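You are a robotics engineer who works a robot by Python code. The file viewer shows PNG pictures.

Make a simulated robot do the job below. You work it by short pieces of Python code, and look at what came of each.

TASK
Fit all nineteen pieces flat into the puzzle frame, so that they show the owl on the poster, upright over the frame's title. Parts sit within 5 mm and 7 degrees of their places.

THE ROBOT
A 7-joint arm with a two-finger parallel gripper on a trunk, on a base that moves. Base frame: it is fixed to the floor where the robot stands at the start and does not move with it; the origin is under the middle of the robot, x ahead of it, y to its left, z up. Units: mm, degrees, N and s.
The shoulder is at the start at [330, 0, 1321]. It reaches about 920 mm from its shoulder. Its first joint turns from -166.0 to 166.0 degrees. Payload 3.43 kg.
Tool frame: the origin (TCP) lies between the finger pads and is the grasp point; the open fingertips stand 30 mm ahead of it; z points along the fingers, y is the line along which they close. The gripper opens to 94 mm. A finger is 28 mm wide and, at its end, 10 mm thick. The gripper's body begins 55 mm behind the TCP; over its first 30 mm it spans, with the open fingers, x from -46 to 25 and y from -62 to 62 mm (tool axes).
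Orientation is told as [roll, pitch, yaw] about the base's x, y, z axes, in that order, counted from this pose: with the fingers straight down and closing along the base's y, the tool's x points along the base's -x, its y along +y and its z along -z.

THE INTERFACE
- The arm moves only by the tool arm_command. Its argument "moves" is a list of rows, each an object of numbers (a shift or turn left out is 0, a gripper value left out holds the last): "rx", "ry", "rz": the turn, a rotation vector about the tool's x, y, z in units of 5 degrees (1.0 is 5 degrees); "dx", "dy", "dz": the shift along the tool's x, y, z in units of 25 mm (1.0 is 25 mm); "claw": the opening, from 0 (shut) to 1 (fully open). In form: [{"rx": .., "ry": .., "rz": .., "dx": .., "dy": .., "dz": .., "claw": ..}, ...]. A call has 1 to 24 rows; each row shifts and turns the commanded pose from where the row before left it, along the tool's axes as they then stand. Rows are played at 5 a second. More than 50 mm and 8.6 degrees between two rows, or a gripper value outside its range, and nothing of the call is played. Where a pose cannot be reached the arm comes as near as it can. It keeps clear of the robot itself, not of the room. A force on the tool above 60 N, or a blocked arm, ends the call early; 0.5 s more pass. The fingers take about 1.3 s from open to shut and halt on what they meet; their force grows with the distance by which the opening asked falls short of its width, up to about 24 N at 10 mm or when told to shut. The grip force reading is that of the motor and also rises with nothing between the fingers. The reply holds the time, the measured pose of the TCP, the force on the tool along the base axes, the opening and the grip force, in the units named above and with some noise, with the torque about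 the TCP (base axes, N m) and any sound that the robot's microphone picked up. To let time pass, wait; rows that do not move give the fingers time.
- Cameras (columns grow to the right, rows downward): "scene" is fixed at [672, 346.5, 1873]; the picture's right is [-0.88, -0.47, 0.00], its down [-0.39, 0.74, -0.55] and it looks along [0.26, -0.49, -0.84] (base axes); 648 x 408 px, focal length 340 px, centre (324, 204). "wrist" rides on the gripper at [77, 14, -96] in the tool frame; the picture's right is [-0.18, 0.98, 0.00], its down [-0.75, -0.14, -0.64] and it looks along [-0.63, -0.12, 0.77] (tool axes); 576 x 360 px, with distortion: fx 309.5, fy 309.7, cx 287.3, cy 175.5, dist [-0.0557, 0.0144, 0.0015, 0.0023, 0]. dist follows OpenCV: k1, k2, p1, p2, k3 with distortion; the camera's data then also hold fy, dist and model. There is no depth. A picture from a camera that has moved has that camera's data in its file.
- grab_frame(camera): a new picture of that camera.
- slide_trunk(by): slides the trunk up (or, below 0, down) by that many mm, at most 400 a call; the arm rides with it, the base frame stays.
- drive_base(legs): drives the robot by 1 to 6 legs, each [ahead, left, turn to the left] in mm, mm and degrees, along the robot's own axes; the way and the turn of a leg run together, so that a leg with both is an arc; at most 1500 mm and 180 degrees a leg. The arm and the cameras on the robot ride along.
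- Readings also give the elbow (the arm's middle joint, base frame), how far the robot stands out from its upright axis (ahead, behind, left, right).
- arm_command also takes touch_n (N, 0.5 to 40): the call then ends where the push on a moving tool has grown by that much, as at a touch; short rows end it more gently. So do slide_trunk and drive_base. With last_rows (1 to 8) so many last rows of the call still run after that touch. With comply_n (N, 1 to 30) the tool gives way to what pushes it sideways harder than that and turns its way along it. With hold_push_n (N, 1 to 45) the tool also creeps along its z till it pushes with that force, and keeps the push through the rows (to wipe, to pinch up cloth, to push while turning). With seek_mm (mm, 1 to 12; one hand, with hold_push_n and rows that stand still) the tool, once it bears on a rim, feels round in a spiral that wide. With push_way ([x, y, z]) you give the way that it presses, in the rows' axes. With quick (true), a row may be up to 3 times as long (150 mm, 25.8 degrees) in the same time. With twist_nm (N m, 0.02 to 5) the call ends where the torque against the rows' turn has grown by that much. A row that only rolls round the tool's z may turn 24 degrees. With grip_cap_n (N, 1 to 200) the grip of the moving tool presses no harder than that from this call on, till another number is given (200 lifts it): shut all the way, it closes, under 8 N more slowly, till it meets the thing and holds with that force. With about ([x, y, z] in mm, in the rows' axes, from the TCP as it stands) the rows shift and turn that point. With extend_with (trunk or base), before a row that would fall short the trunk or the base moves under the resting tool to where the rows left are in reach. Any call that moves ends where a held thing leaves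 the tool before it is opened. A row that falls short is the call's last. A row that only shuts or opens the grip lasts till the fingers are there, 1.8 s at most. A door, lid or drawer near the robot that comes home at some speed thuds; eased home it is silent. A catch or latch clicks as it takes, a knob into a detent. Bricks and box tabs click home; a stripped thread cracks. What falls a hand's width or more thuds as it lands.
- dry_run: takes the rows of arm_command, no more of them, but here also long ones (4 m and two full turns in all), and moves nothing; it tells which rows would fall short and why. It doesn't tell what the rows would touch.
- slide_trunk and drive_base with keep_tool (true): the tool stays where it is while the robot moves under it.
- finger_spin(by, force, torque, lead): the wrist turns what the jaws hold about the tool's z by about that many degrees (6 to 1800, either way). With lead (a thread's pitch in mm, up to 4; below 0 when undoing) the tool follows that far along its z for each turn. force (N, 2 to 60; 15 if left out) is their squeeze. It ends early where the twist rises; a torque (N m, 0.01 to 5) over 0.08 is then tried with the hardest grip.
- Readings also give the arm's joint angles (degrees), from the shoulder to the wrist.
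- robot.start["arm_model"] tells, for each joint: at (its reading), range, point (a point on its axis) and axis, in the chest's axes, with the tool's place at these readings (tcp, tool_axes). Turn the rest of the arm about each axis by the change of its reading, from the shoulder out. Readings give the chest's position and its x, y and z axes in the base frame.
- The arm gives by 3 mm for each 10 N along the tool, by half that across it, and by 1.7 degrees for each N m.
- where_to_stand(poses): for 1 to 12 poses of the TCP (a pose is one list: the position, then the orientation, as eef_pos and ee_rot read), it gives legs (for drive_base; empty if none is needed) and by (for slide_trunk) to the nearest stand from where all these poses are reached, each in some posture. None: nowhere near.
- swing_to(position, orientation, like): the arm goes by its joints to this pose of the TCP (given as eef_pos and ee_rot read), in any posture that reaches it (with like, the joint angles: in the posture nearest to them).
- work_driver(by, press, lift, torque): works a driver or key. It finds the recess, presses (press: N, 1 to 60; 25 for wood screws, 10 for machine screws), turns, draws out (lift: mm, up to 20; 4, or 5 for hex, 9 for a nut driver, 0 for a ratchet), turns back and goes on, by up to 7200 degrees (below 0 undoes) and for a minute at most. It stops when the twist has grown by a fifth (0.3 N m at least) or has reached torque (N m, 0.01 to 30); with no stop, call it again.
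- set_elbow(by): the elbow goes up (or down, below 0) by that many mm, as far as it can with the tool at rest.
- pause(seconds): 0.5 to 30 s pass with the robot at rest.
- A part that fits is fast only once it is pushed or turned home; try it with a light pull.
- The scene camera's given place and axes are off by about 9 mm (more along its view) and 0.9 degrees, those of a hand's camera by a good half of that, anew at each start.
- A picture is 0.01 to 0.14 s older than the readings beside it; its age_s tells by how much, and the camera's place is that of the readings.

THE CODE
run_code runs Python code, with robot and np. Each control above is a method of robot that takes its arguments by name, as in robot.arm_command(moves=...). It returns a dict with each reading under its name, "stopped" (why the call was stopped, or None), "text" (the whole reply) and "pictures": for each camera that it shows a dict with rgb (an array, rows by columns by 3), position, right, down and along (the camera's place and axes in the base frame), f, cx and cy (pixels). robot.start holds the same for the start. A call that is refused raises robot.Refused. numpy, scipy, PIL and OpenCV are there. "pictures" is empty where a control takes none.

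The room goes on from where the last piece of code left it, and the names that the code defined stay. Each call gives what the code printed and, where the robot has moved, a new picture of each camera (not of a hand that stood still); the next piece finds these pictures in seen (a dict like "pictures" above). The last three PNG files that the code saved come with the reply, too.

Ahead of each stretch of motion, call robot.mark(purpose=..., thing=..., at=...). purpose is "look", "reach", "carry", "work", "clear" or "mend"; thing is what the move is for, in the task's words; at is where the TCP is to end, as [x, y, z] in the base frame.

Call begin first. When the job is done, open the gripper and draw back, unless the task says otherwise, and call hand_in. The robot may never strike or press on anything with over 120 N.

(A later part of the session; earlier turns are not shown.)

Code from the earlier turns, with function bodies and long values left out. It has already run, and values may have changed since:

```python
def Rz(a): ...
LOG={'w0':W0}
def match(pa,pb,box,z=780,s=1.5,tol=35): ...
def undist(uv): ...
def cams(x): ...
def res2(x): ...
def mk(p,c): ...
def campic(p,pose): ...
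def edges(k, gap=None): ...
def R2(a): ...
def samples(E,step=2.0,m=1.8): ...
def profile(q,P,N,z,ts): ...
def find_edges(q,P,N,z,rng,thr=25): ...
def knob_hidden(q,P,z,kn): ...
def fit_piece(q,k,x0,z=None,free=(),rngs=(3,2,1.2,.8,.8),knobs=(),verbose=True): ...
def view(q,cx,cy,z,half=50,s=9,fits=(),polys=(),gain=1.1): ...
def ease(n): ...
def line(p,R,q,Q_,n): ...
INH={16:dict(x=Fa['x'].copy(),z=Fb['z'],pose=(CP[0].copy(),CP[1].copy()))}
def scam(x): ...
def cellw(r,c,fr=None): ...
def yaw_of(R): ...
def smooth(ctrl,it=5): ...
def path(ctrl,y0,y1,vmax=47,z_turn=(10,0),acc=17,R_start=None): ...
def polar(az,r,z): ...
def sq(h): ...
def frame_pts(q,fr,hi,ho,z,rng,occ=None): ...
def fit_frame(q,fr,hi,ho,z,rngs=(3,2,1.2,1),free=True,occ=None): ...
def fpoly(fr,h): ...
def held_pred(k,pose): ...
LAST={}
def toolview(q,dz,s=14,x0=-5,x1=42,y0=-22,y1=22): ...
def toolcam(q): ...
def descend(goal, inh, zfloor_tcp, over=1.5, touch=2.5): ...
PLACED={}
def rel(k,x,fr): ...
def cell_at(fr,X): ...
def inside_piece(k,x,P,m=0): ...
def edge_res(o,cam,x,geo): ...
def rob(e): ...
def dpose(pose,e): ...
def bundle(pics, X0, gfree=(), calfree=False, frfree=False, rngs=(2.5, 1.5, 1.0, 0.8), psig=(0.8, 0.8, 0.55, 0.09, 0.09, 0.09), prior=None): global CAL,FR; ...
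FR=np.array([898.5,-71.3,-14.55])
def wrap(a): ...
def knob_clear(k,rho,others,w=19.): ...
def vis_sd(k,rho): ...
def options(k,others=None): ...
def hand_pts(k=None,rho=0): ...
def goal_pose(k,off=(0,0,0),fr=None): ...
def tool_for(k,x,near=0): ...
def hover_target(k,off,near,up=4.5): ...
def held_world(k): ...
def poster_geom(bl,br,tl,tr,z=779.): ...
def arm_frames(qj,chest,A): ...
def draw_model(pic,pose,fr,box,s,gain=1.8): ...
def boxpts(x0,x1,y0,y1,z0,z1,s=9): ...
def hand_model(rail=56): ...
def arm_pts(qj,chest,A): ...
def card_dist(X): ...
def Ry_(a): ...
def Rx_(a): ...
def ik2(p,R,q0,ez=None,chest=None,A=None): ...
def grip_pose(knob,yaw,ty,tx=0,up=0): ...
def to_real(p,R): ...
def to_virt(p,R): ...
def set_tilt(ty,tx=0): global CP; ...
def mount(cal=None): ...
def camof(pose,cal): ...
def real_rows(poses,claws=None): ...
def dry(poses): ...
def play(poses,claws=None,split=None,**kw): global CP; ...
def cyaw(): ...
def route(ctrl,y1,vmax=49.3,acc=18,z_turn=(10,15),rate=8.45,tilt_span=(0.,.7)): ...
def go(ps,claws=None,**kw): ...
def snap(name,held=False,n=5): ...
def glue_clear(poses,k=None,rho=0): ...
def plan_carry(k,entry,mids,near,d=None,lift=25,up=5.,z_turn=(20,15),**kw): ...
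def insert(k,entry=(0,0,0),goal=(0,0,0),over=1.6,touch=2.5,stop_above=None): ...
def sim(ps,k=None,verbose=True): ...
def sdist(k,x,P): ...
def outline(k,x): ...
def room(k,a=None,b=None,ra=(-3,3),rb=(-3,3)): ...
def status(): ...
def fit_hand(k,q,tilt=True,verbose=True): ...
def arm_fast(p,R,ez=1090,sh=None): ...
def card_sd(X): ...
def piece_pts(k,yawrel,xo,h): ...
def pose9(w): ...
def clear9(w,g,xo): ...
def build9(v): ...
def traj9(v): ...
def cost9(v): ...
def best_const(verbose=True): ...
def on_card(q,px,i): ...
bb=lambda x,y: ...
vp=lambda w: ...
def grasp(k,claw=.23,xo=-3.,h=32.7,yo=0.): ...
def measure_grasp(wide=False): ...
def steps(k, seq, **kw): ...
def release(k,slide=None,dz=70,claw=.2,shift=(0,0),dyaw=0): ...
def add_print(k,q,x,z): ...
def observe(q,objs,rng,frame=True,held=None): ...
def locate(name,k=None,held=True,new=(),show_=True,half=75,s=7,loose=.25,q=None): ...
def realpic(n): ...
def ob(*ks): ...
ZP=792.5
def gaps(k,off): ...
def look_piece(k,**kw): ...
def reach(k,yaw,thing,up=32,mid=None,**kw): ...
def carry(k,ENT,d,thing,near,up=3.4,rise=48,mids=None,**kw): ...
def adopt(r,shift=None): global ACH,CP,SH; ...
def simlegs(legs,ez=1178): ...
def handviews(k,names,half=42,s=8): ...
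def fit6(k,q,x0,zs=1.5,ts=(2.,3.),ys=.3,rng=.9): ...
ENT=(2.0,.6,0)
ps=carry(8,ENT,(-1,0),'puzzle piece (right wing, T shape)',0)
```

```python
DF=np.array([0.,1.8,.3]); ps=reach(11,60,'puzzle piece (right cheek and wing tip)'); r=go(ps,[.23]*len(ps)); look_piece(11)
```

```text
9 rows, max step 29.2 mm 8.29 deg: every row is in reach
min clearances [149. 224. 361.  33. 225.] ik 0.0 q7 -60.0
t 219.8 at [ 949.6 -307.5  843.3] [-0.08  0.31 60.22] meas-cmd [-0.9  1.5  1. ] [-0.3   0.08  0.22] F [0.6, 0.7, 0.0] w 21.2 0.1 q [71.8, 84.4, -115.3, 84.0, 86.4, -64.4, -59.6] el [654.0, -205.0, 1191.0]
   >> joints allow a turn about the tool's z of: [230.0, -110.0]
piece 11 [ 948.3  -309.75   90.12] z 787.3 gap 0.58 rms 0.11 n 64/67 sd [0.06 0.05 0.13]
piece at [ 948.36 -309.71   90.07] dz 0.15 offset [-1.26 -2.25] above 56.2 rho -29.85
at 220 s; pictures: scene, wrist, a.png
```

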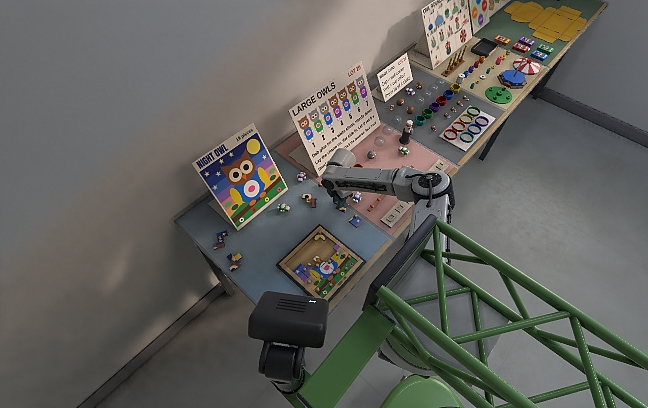

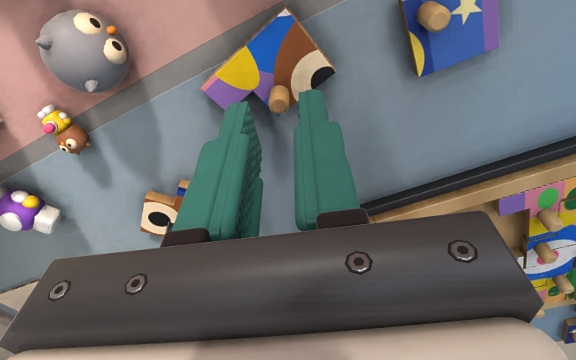

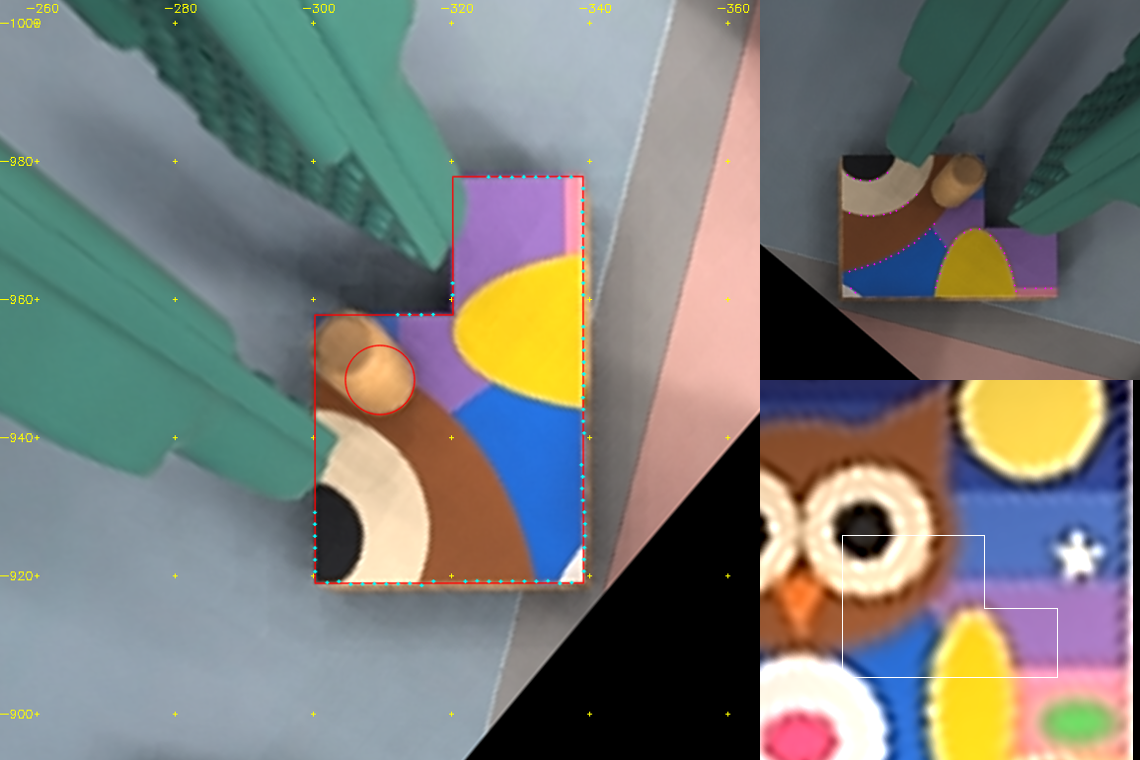

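```python
r=grasp(11,xo=-4); ENT=room(11,a=1.2); print(gaps(11,(-1.,0.5,0)))
```

```text
t 222.1 at [ 950.  -304.4  819.9] [ 0.01  0.23 60.17] meas-cmd [-1.2  3.4  1.1] [-0.19  0.12  0.17] F [0.5, 0.0, -0.4] w 9.1 23.9 q [70.8, 81.8, -116.1, 81.4, 84.8, -63.2, -60.0] el [657.0, -202.0, 1175.0]
   >> mean force: [-0.24, -0.09, 0.8]
   >> joints allow a turn about the tool's z of: [230.0, -110.0]
piece 11 [-4.21 -0.25 30.04] z -32.2 gap 0.58 rms 0.12 n 65/65 sd [0.05 0.06 0.14]
in hand [-4.21 -0.25 30.04 32.19] expected yaw 29.85 heights [32.7  32.6  31.92]
best entry [ 1.2  -0.12 -0.3 ] gap 0.83 {18: 0.92, 14: 2.89, 8: 0.83}
{'wall': 21.382, 15: 39.978, 17: 31.394, 18: 0.275, 7: 21.078, 6: 20.15, 14: 0.527, 3: 39.938, 2: 19.743, 8: 1.124}
at 222 s; pictures: scene, wrist, a.png
```

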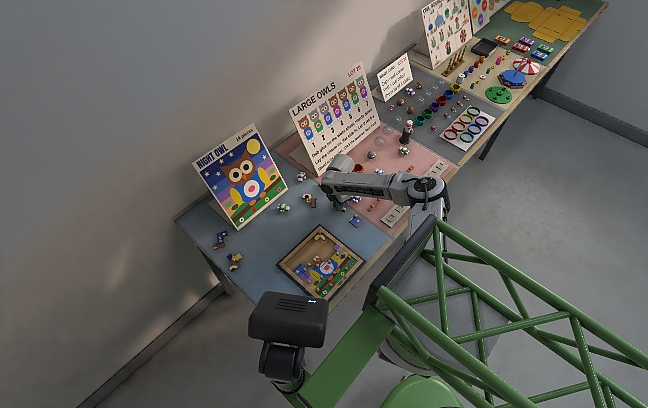

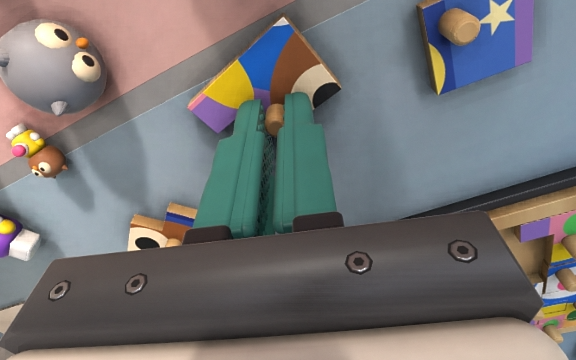

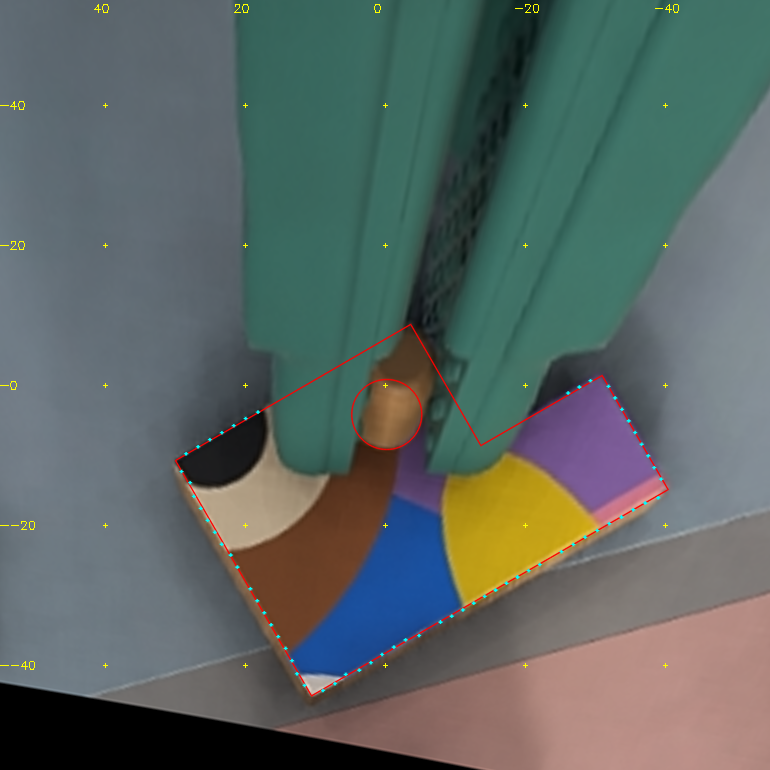

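```python
DF=np.array([0.5,0.8,.5]); ENT=(1.0,-.1,-.2); ps=carry(11,ENT,(-1,0),'puzzle piece (right cheek and wing tip)',-44); print(len(ps),LAST['split']); r=go(ps,split=LAST['split']); locate('h11',11)
```

```text
21 rows, max step 13.9 mm 7.94 deg: every row is in reach
min clearances [131. 218. 360.  11. 213.] ik 0.0 q7 74.0 yaw -45
21 18
t 226.7 at [ 910.5 -117.5  835.5] [ -0.19  -0.2  -44.5 ] meas-cmd [-2.1  1.4 -0. ] [-0.27 -0.01  0.25] F [0.5, 0.5, 0.7] w 9.1 24.1 q [80.2, 79.3, -118.2, 120.9, 65.1, -72.5, 78.2] el [598.0, -204.0, 1156.0]
   >> joints allow a turn about the tool's z of: [120.0, -260.0]
located [ 912.46 -117.47  835.67] [ -0.25  -0.16 -44.52] shift [2.01 0.05 0.16] sd [0.13 0.12 0.11] vs cmd [-0.06  1.47  0.12] [-0.29  0.06  0.23]
   in hand now [-4.03 -0.37 30.2 ] 6dof [-4.32 -0.18 30.31 31.76 -0.06  1.1 ] was [-4.21 -0.25 30.04 32.19]
   held piece vs slot [1.09 0.23 0.03] top above placed tops 11.0
at 227 s; pictures: scene, wrist, a.png
```

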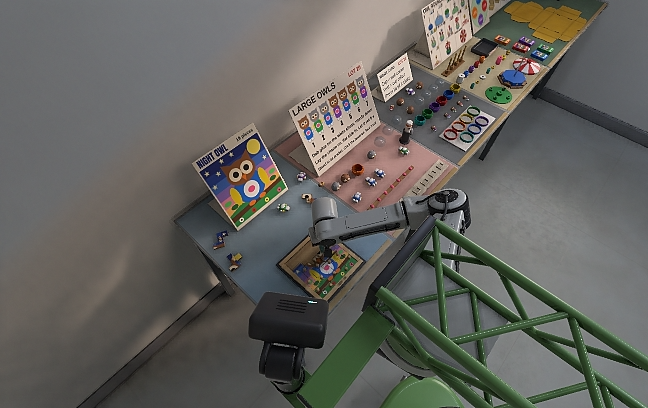

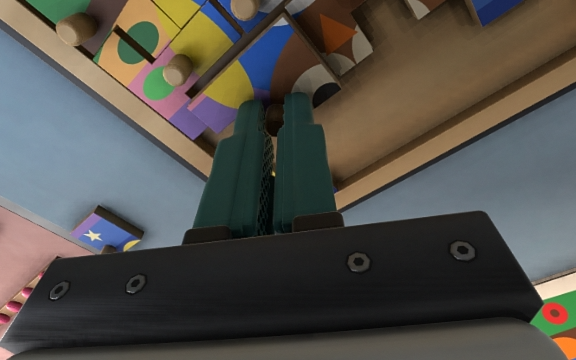

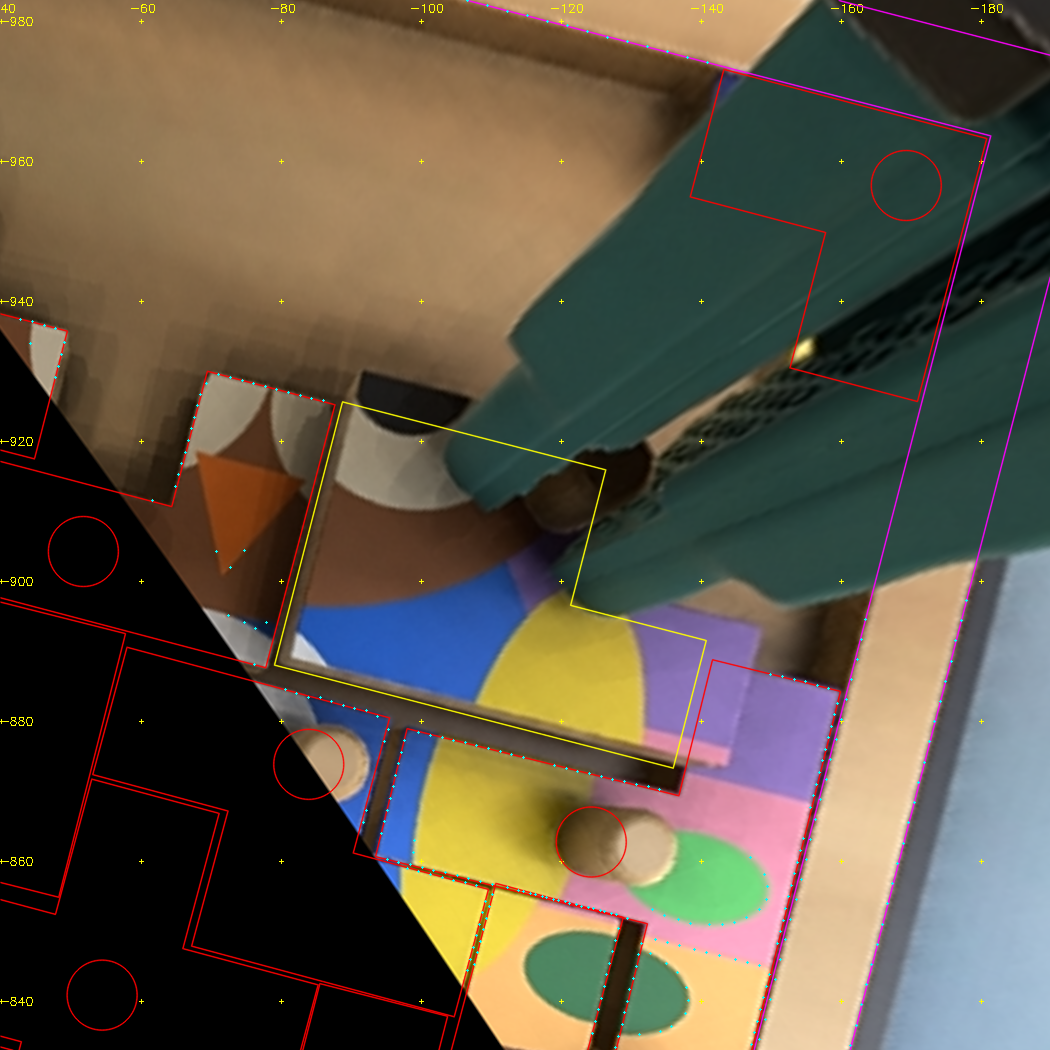

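```python
INH[11][:]=[-4.2,-.25,30.2,31.95]; print(rel(11,held_world(11),FR),gaps(11,(1.1,.1,0)))
r=insert(11,(1.0,0.1,-0.1),(-0.9,0.5,0)); locate('d11',11)
```

```text
[1.09762464 0.22167591 0.18558855] {'wall': 20.982, 15: 40.318, 17: 29.631, 18: 0.707, 7: 21.507, 6: 22.28, 14: 2.671, 3: 42.038, 2: 21.93, 8: 1.072}
correction [-0.1  -0.31] -0.29 above entry 2.8
t 228.9 at [ 910.  -115.8  826.5] [ -0.23  -0.09 -45.  ] meas-cmd [-0.6  2.6  3.7] [-0.23  0.1  -0.06] F [0.3, 0.4, 0.8] w 9.1 24.1 q [80.2, 78.2, -119.0, 120.1, 64.0, -72.2, 78.5] el [598.0, -203.0, 1149.0]
   >> joints allow a turn about the tool's z of: [120.0, -260.0]
STOPPED stopped in row 9: the force on the tool changed by as much as was asked; the commanded pos (of 10)
located [ 911.53 -116.92  826.28] [ -0.23  -0.11 -45.01] shift [ 1.52 -1.13 -0.19] sd [0.12 0.12 0.1 ] vs cmd [ 0.91  1.43 -0.19] [-0.24  0.08 -0.07]
   piece 18 n 34 [ 0.48  0.71 -0.26] was [ 0.53  0.13 -0.24] sd [0.12 0.13 0.2 ]
   piece 14 n 35 [-0.83  1.13 -0.56] was [-0.85  1.33 -0.54] sd [0.12 0.16 0.23]
   in hand now [-4.07 -0.16 28.15] 6dof [-4.32 -0.11 28.33 32.49 -0.09  3.2 ] was [-4.2  -0.25 30.2  31.95]
   held piece vs slot [ 0.05  0.57 -0.3 ] top above placed tops 1.8
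at 229 s; pictures: scene, wrist, a.png
```

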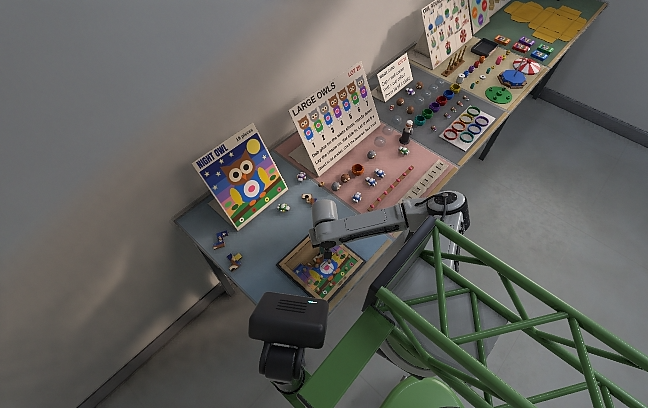

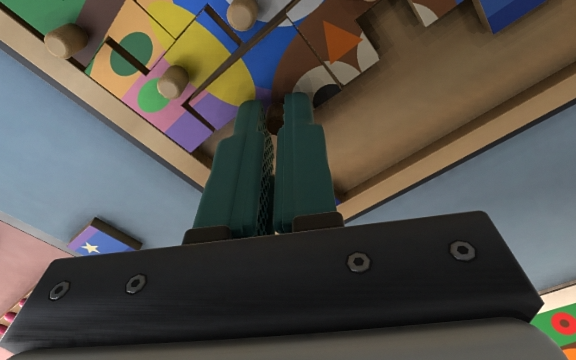

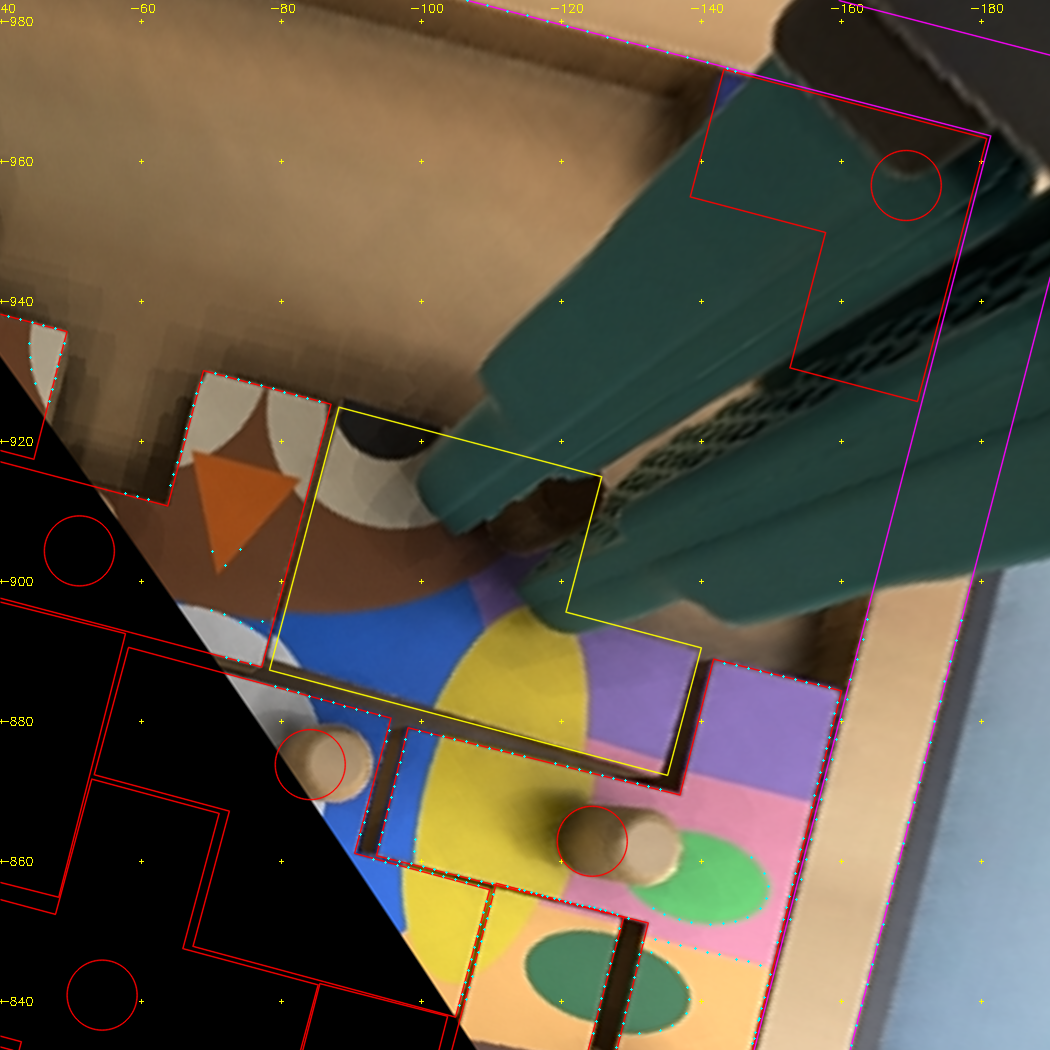

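```python
INH[11][:]=[-4.2,-.15,29.0,32.2]; print(rel(11,held_world(11),FR))
r=steps(11,[(-.3,.2,-.6,1.5),(-.8,0.1,-.4,1.0),(-1.0,0.1,-.3,.3),(-1.0,0.1,-.3,-.4),(-1.0,0.1,-.3,-1.1),(-1.0,0.1,-.3,-1.6)],touch_n=4.5); locate('d11',11)
```

```text
[ 0.09963926  0.65842644 -1.49896254]
t 230.3 at [ 910.2 -116.6  825.8] [ -0.16  -0.14 -43.97] meas-cmd [0.8 2.1 2.6] [-0.21  0.01 -0.24] F [-1.0, 1.2, 1.5] w 9.1 23.5 q [80.3, 78.4, -119.2, 120.2, 64.0, -72.0, 77.5] el [597.0, -204.0, 1150.0]
   >> joints allow a turn about the tool's z of: [120.0, -260.0]
STOPPED stopped in row 5: the force on the tool changed by as much as was asked; the commanded pos (of 6)
located [ 910.32 -117.38  826.29] [ -0.21  -0.11 -43.99] shift [ 0.08 -0.76  0.45] sd [0.12 0.12 0.1 ] vs cmd [0.7  1.36 0.45] [-0.22  0.07 -0.15]
   in hand now [-3.98 -0.22 28.15] 6dof [-4.47 -0.21 28.22 31.9  -1.08  3.51] was [-4.2  -0.15 29.   32.2 ]
   held piece vs slot [-0.99 -0.14 -0.48] top above placed tops 1.6
at 230 s; pictures: scene, wrist, a.png
```

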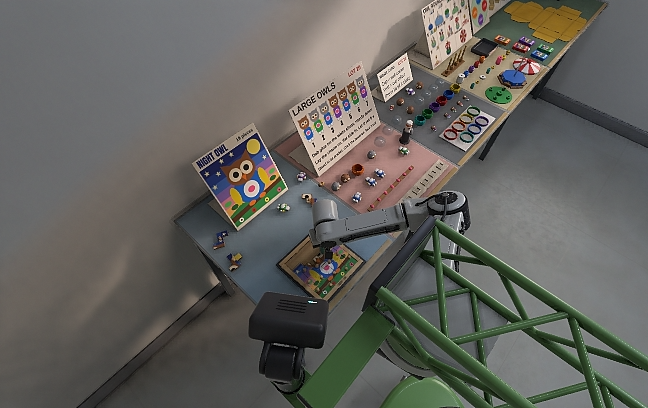

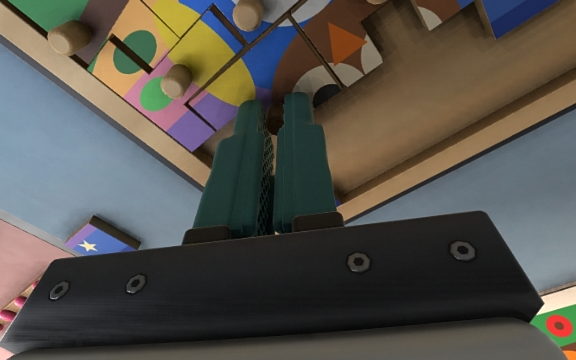

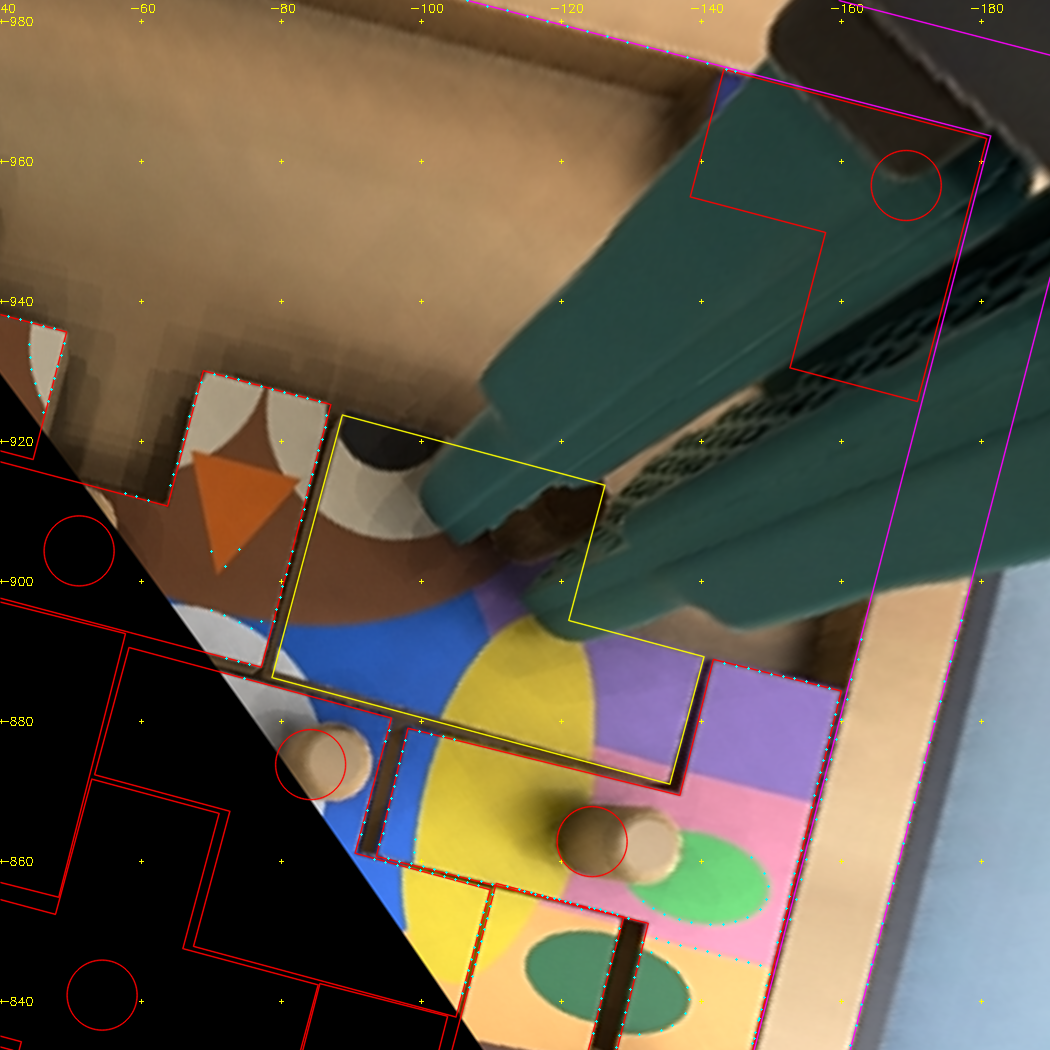

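```python
INH[11][:]=[-4.3,-.2,28.2,32.2]
r=release(11,dz=64,dyaw=6); locate('v11',11,held=False,new=(11,),loose=.4); status()
Fz=fit_piece(LOG['v11'],11,PLACED[11],z=ZP,free=('z',),rngs=(1.2,.8,.8))
```

```text
t 232.2 at [ 909.2 -115.4  889.9] [ -0.01  -0.01 -37.88] meas-cmd [-0.4  3.4  0. ] [-0.01 -0.   -0.04] F [-0.1, 0.3, 0.7] w 19.3 0.0 q [81.2, 84.8, -113.4, 126.0, 71.4, -74.5, 72.6] el [594.0, -211.0, 1197.0]
   >> joints allow a turn about the tool's z of: [120.0, -250.0]
located [ 909.71 -116.77  890.54] [ -0.02   0.01 -37.92] shift [ 0.54 -1.39  0.65] sd [0.19 0.18 0.13] vs cmd [0.1  1.97 0.69] [-0.01  0.02 -0.08]
   piece 15 n 25 [ 0.89 -0.03 -0.18] was [ 0.96 -0.24 -0.19] sd [0.14 0.14 0.27]
   piece 11 n 136 [-0.67 -0.17 -1.11] was [-1.1  -0.13 -1.28] sd [0.1  0.09 0.11]
{16: [1.4, 0.7, 0.0], 15: [0.9, -0.0, -0.2], 17: [0.7, -0.4, -0.2], 18: [0.3, 0.9, -0.2], 7: [1.1, 0.6, 0.3], 9: [1.5, 0.6, -0.0], 12: [-0.2, 0.9, -0.3], 6: [-0.2, 1.7, -0.5], 14: [-0.8, 1.1, -0.6], 3: [-0.2, 2.5, 0.1], 2: [-0.2, 2.0, -0.3], 8: [-1.5, -0.4, 0.7], 11: [-0.7, -0.2, -1.1]}
piece 11 [ 907.46 -115.1   -15.5 ] z 792.3 gap 0.58 rms 0.07 n 73/75 sd [0.09 0.19 0.15 0.44]
at 232 s; pictures: scene, wrist, a.png
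```

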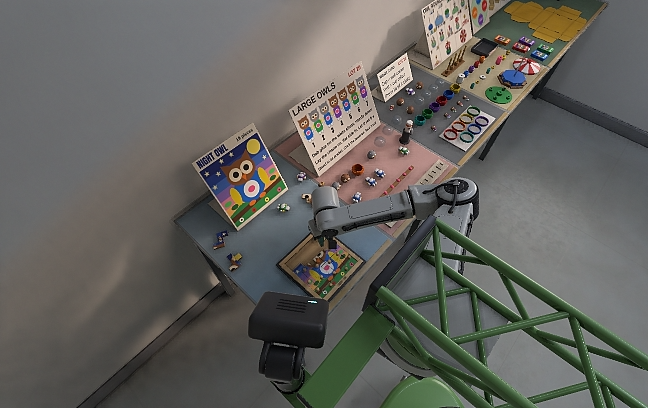

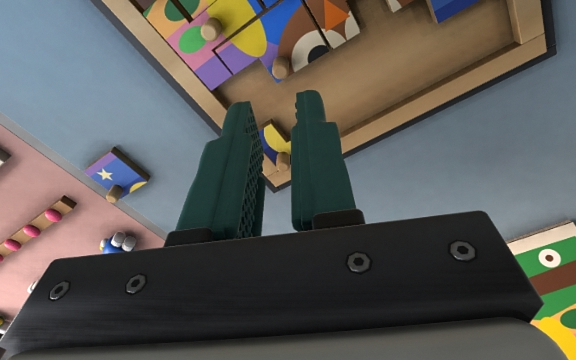

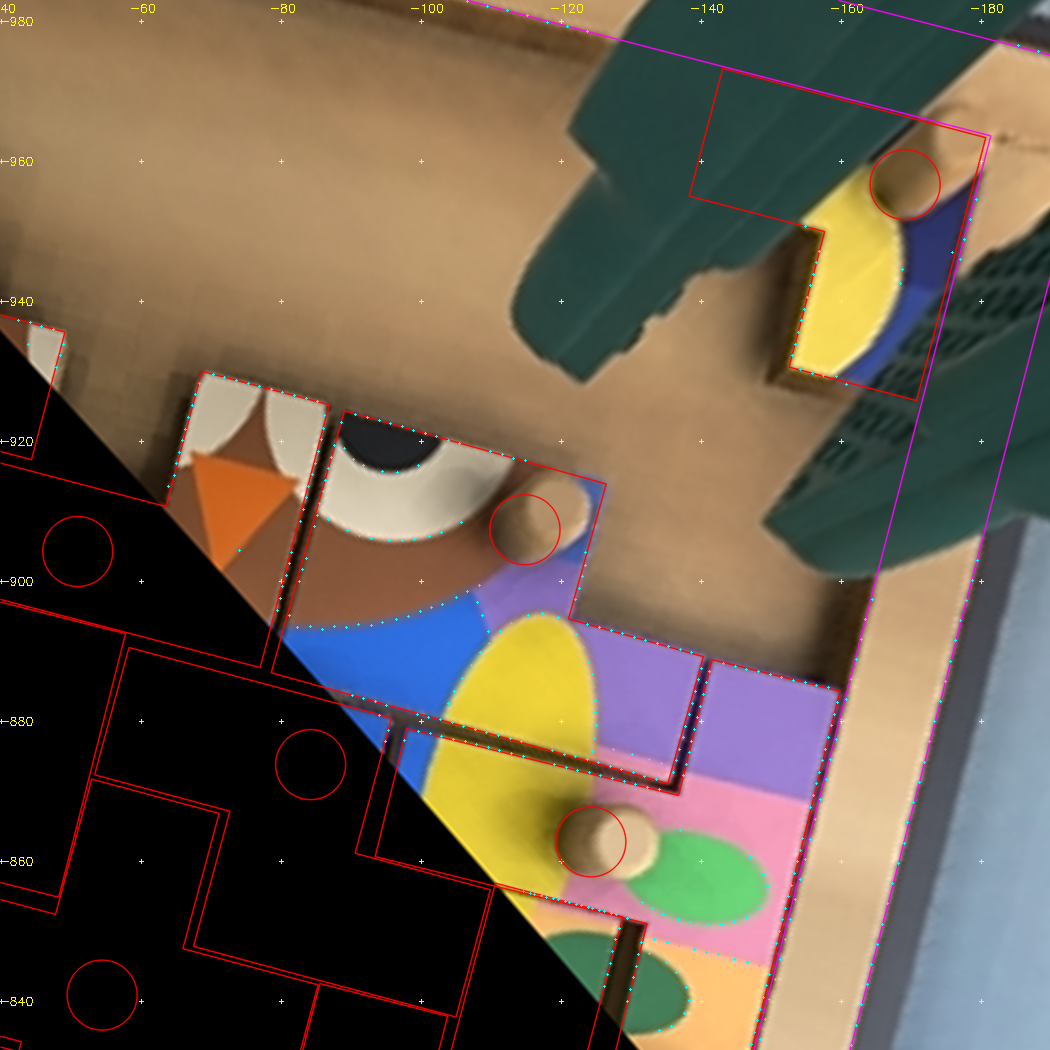

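```python
DF=np.array([0.,2.2,.6]); ps=reach(13,-30,'puzzle piece (square with star)'); r=go(ps,[.23]*len(ps)); look_piece(13)
```

```text
7 rows, max step 42.6 mm 1.87 deg: every row is in reach
min clearances [223. 288. 396.  33. 225.] ik 0.0 q7 32.0
t 234.1 at [ 874.9 -296.8  841.9] [ -0.13  -0.15 -29.87] meas-cmd [ 0.6  3.4 -0.4] [-0.18 -0.06  0.13] F [0.1, 0.1, -0.5] w 21.5 0.0 q [84.9, 83.5, -114.6, 98.0, 79.1, -66.7, 32.9] el [570.0, -211.0, 1186.0]
   >> joints allow a turn about the tool's z of: [180.0, -200.0]
piece 13 [ 871.21 -296.73  -14.97] z 787.3 gap 0.58 rms 0.13 n 40/54 sd [0.1  0.11 0.27]
piece at [ 871.17 -296.63  -14.93] dz -0.37 offset [-3.68  0.17] above 54.2 rho -14.94
at 234 s; pictures: scene, wrist, a.png
```

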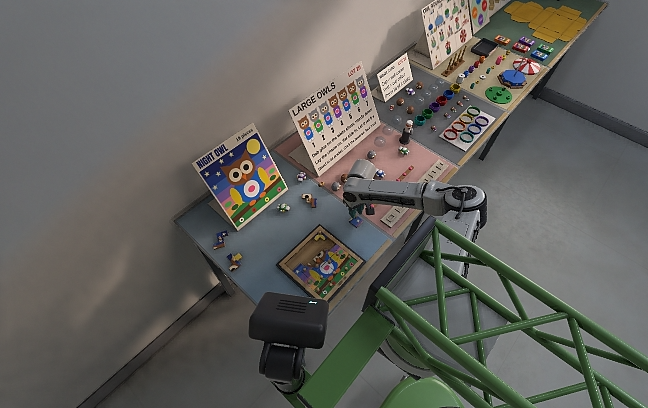

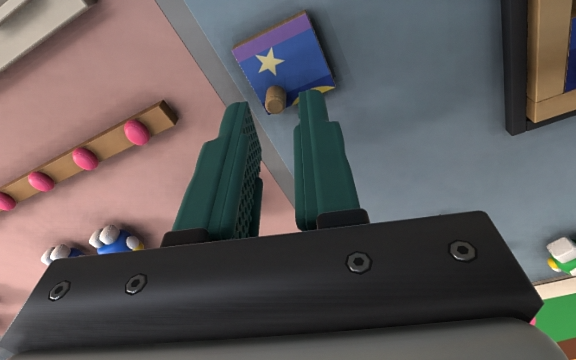

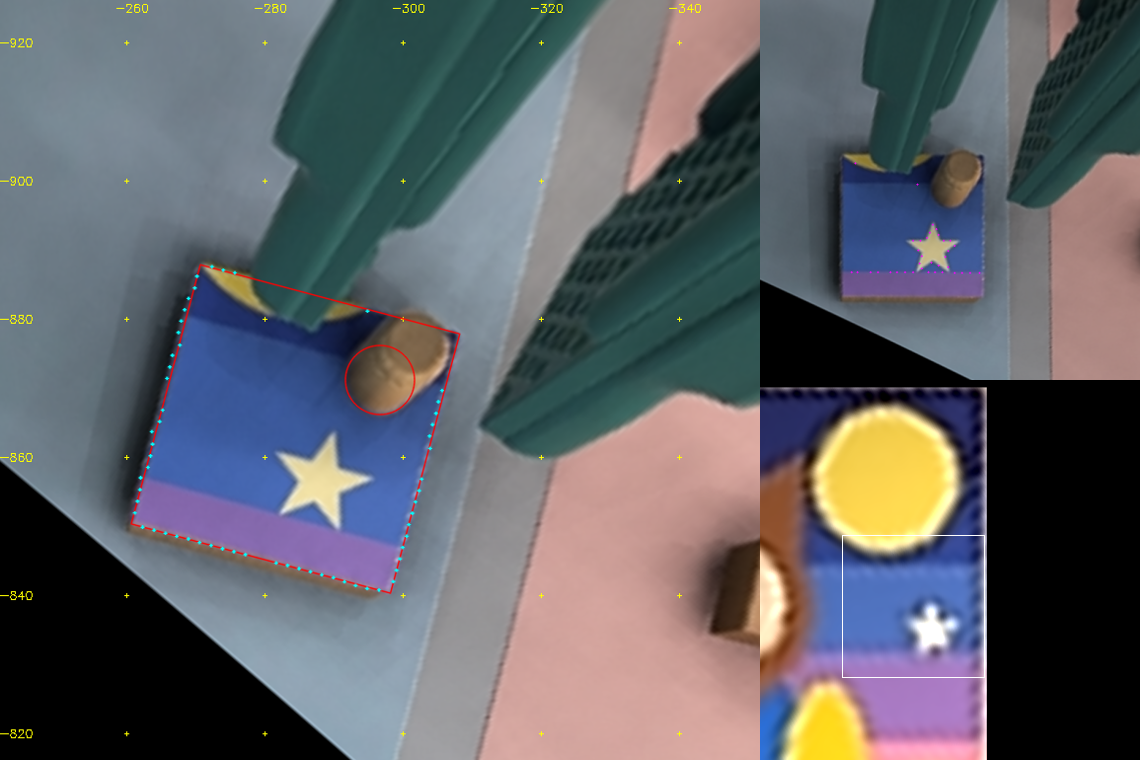

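```python
r=grasp(13,xo=-4); ENT=room(13); print(gaps(13,(0,-.2,0)))
```

```text
t 236.3 at [ 873.5 -299.8  821.4] [ -0.18  -0.18 -29.82] meas-cmd [-0.5  2.2  0.6] [-0.24 -0.07  0.18] F [0.6, -0.3, -0.4] w 9.2 24.0 q [84.3, 81.3, -115.6, 95.3, 77.7, -65.6, 31.8] el [574.0, -205.0, 1171.0]
   >> mean force: [0.05, -0.04, 0.01]
   >> joints allow a turn about the tool's z of: [180.0, -200.0]
piece 13 [-5.49  0.24 13.18] z -33.0 gap 0.58 rms 0.09 n 50/51 sd [0.07 0.13 0.25]
in hand [-5.49  0.24 13.18 32.99] expected yaw 14.94 heights [32.7  34.08 32.47]
best entry [ 0.75 -0.25 -0.  ] gap 0.63 {'wall': 0.63, 17: 0.69, 8: 2.67, 11: 0.7}
{'wall': 0.682, 17: 1.441, 18: 41.793, 14: 31.036, 2: 40.822, 8: 1.915, 11: 0.652}
at 236 s; pictures: scene, wrist, a.png
```

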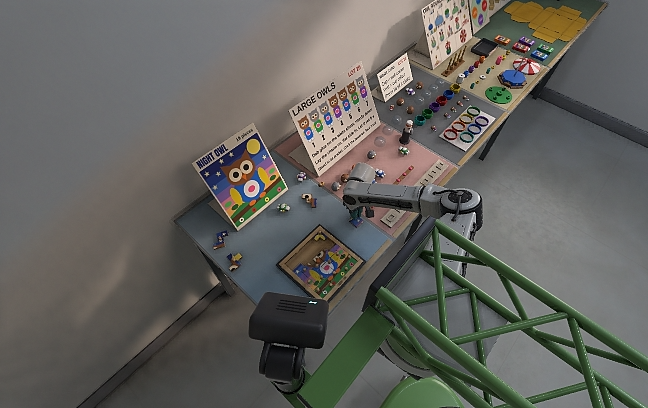

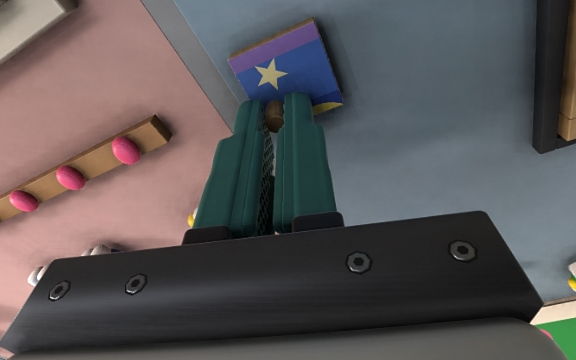

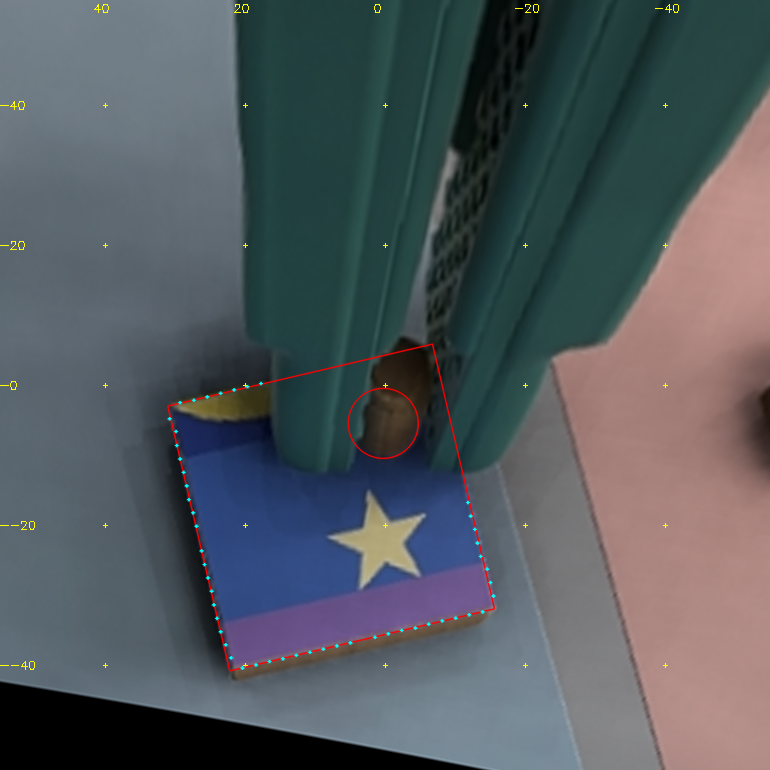

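```python
DF=np.array([0.6,1.35,.4]); ENT=(0.,-.15,0); ps=carry(13,ENT,(-1,0),'puzzle piece (square with star)',-29,up=3.0); print(len(ps),LAST['split']); r=go(ps,split=LAST['split']); locate('h13',13,half=55,s=9)
```

```text
10 rows, max step 40.7 mm 0.77 deg: every row is in reach
min clearances [217. 283. 393.  12. 215.] ik 0.0 q7 54.0 yaw -28
10 7
t 238.6 at [ 923.1 -161.   835.7] [ -0.12   0.27 -27.54] meas-cmd [ 0.8  2.  -0.3] [0.02 0.29 0.16] F [0.1, -0.1, 0.2] w 9.2 23.8 q [79.0, 81.0, -116.9, 113.5, 70.1, -69.9, 54.1] el [608.0, -207.0, 1169.0]
   >> joints allow a turn about the tool's z of: [150.0, -230.0]
located [ 923.85 -160.82  835.98] [ -0.14   0.29 -27.55] shift [0.72 0.15 0.27] sd [0.16 0.14 0.21] vs cmd [ 1.49  2.18 -0.07] [0.01 0.32 0.14]
   in hand now [-5.5   0.32 13.03] 6dof [-5.46  0.27 13.03 32.98 -0.07 -0.35] was [-5.49  0.24 13.18 32.99]
   held piece vs slot [1.27 0.82 0.14] top above placed tops 10.5
at 239 s; pictures: scene, wrist, a.png
```

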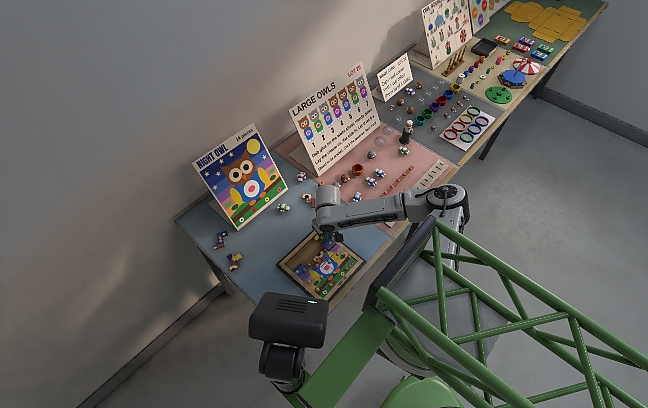

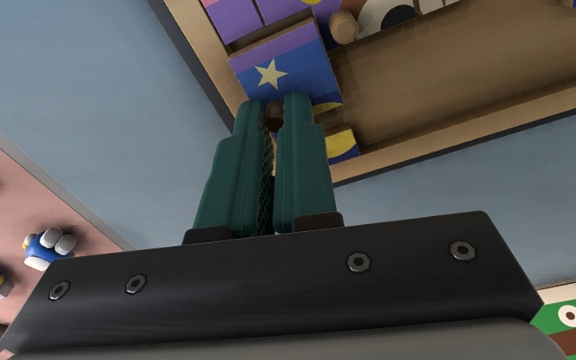

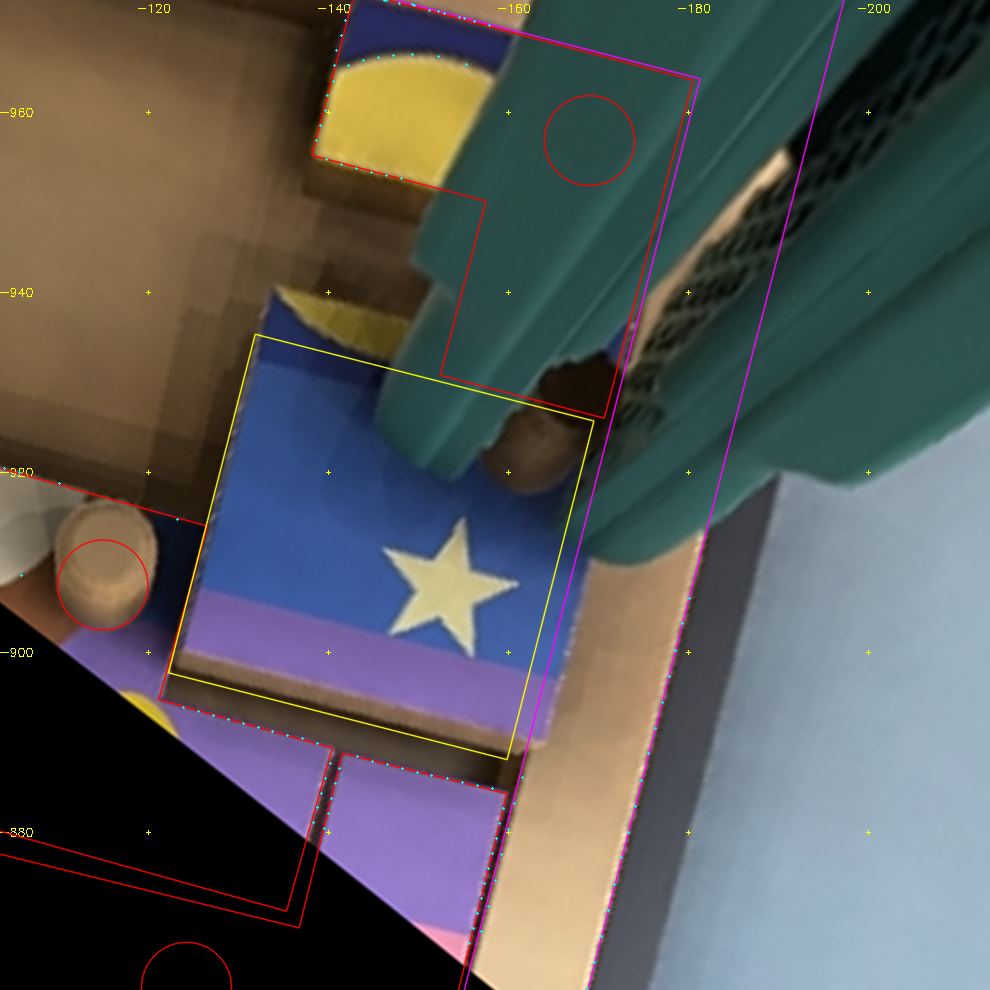

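```python
INH[13][:3]=[-5.5,.28,13.1]
r=insert(13,(0.25,0.15,0),stop_above=.7); locate('i13',13,half=55,s=9)
```

```text
correction [-1.19 -0.76] -0.06 above entry 2.1
t 239.5 at [ 920.6 -161.9  835.2] [ -0.15   0.32 -27.52] meas-cmd [-0.4  1.5  0.5] [0.01 0.35 0.24] F [0.4, 0.0, -0.4] w 9.2 24.4 q [79.3, 81.0, -117.0, 113.5, 70.0, -69.8, 53.8] el [606.0, -208.0, 1166.0]
   >> joints allow a turn about the tool's z of: [150.0, -230.0]
located [ 921.93 -162.33  835.3 ] [ -0.15   0.32 -27.55] shift [ 1.29 -0.43  0.1 ] sd [0.16 0.13 0.2 ] vs cmd [0.91 1.1  0.64] [0.02 0.36 0.21]
   in hand now [-5.47  0.29 13.11] 6dof [-5.43  0.23 13.11 33.02  0.03 -0.18] was [-5.5   0.28 13.1  32.99]
   held piece vs slot [-0.24 -1.09  0.06] top above placed tops 9.8
at 239 s; pictures: scene, wrist, a.png
```

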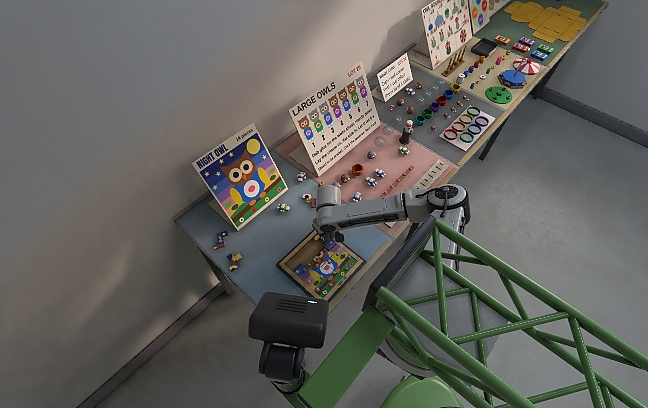

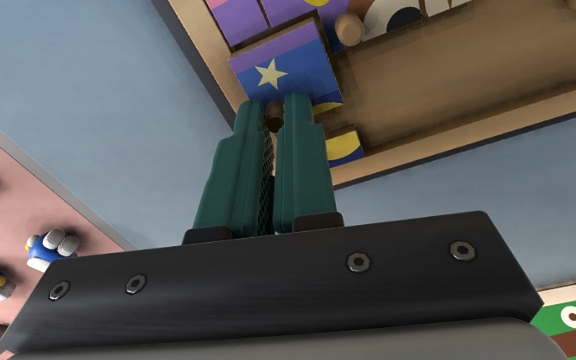

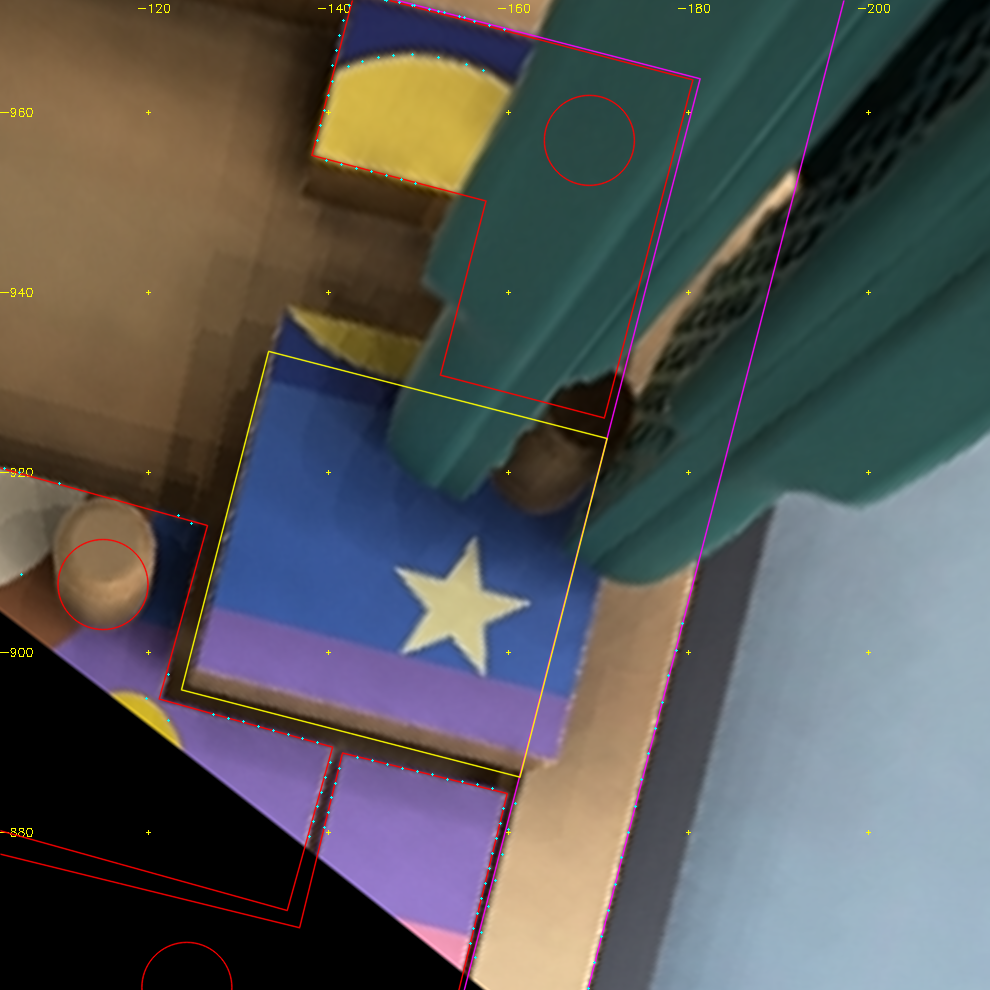

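```python
r=steps(13,[(-.15,-.15,0,9.6),(-.15,-.12,0,9.3),(-.15,-.12,0,8.6),(-.15,-.12,0,7.6),(-.15,-.12,0,6.2),(-.3,-.15,0,4.2),(-.7,-.25,0,2.2),(-.9,-.3,0,1),(-.9,-.3,0,0),(-.9,-.3,0,-.8),(-.9,-.3,0,-1.6)],touch_n=2.5); locate('d13',13,half=55,s=9)
```

```text
t 241.9 at [ 920.1 -160.7  826.2] [ -0.15   0.25 -27.49] meas-cmd [-0.3  1.8  3. ] [-0.01  0.28  0.32] F [0.1, -0.1, 1.1] w 9.2 23.7 q [79.2, 80.1, -117.7, 112.9, 69.0, -69.5, 53.9] el [604.0, -205.0, 1161.0]
   >> joints allow a turn about the tool's z of: [150.0, -230.0]
STOPPED stopped in row 10: the force on the tool changed by as much as was asked; the commanded po (of 11)
located [ 921.18 -161.05  826.12] [ -0.12   0.27 -27.5 ] shift [ 1.1  -0.37 -0.13] sd [0.18 0.13 0.2 ] vs cmd [ 0.81  1.46 -0.13] [0.02 0.3  0.31]
   in hand now [-5.3   0.19 13.28] 6dof [-5.42  0.18 13.12 32.9  -0.07  0.66] was [-5.5   0.28 13.1  32.99]
   held piece vs slot [-1.26 -0.02  0.11] top above placed tops 0.6
at 242 s; pictures: scene, wrist, a.png
```

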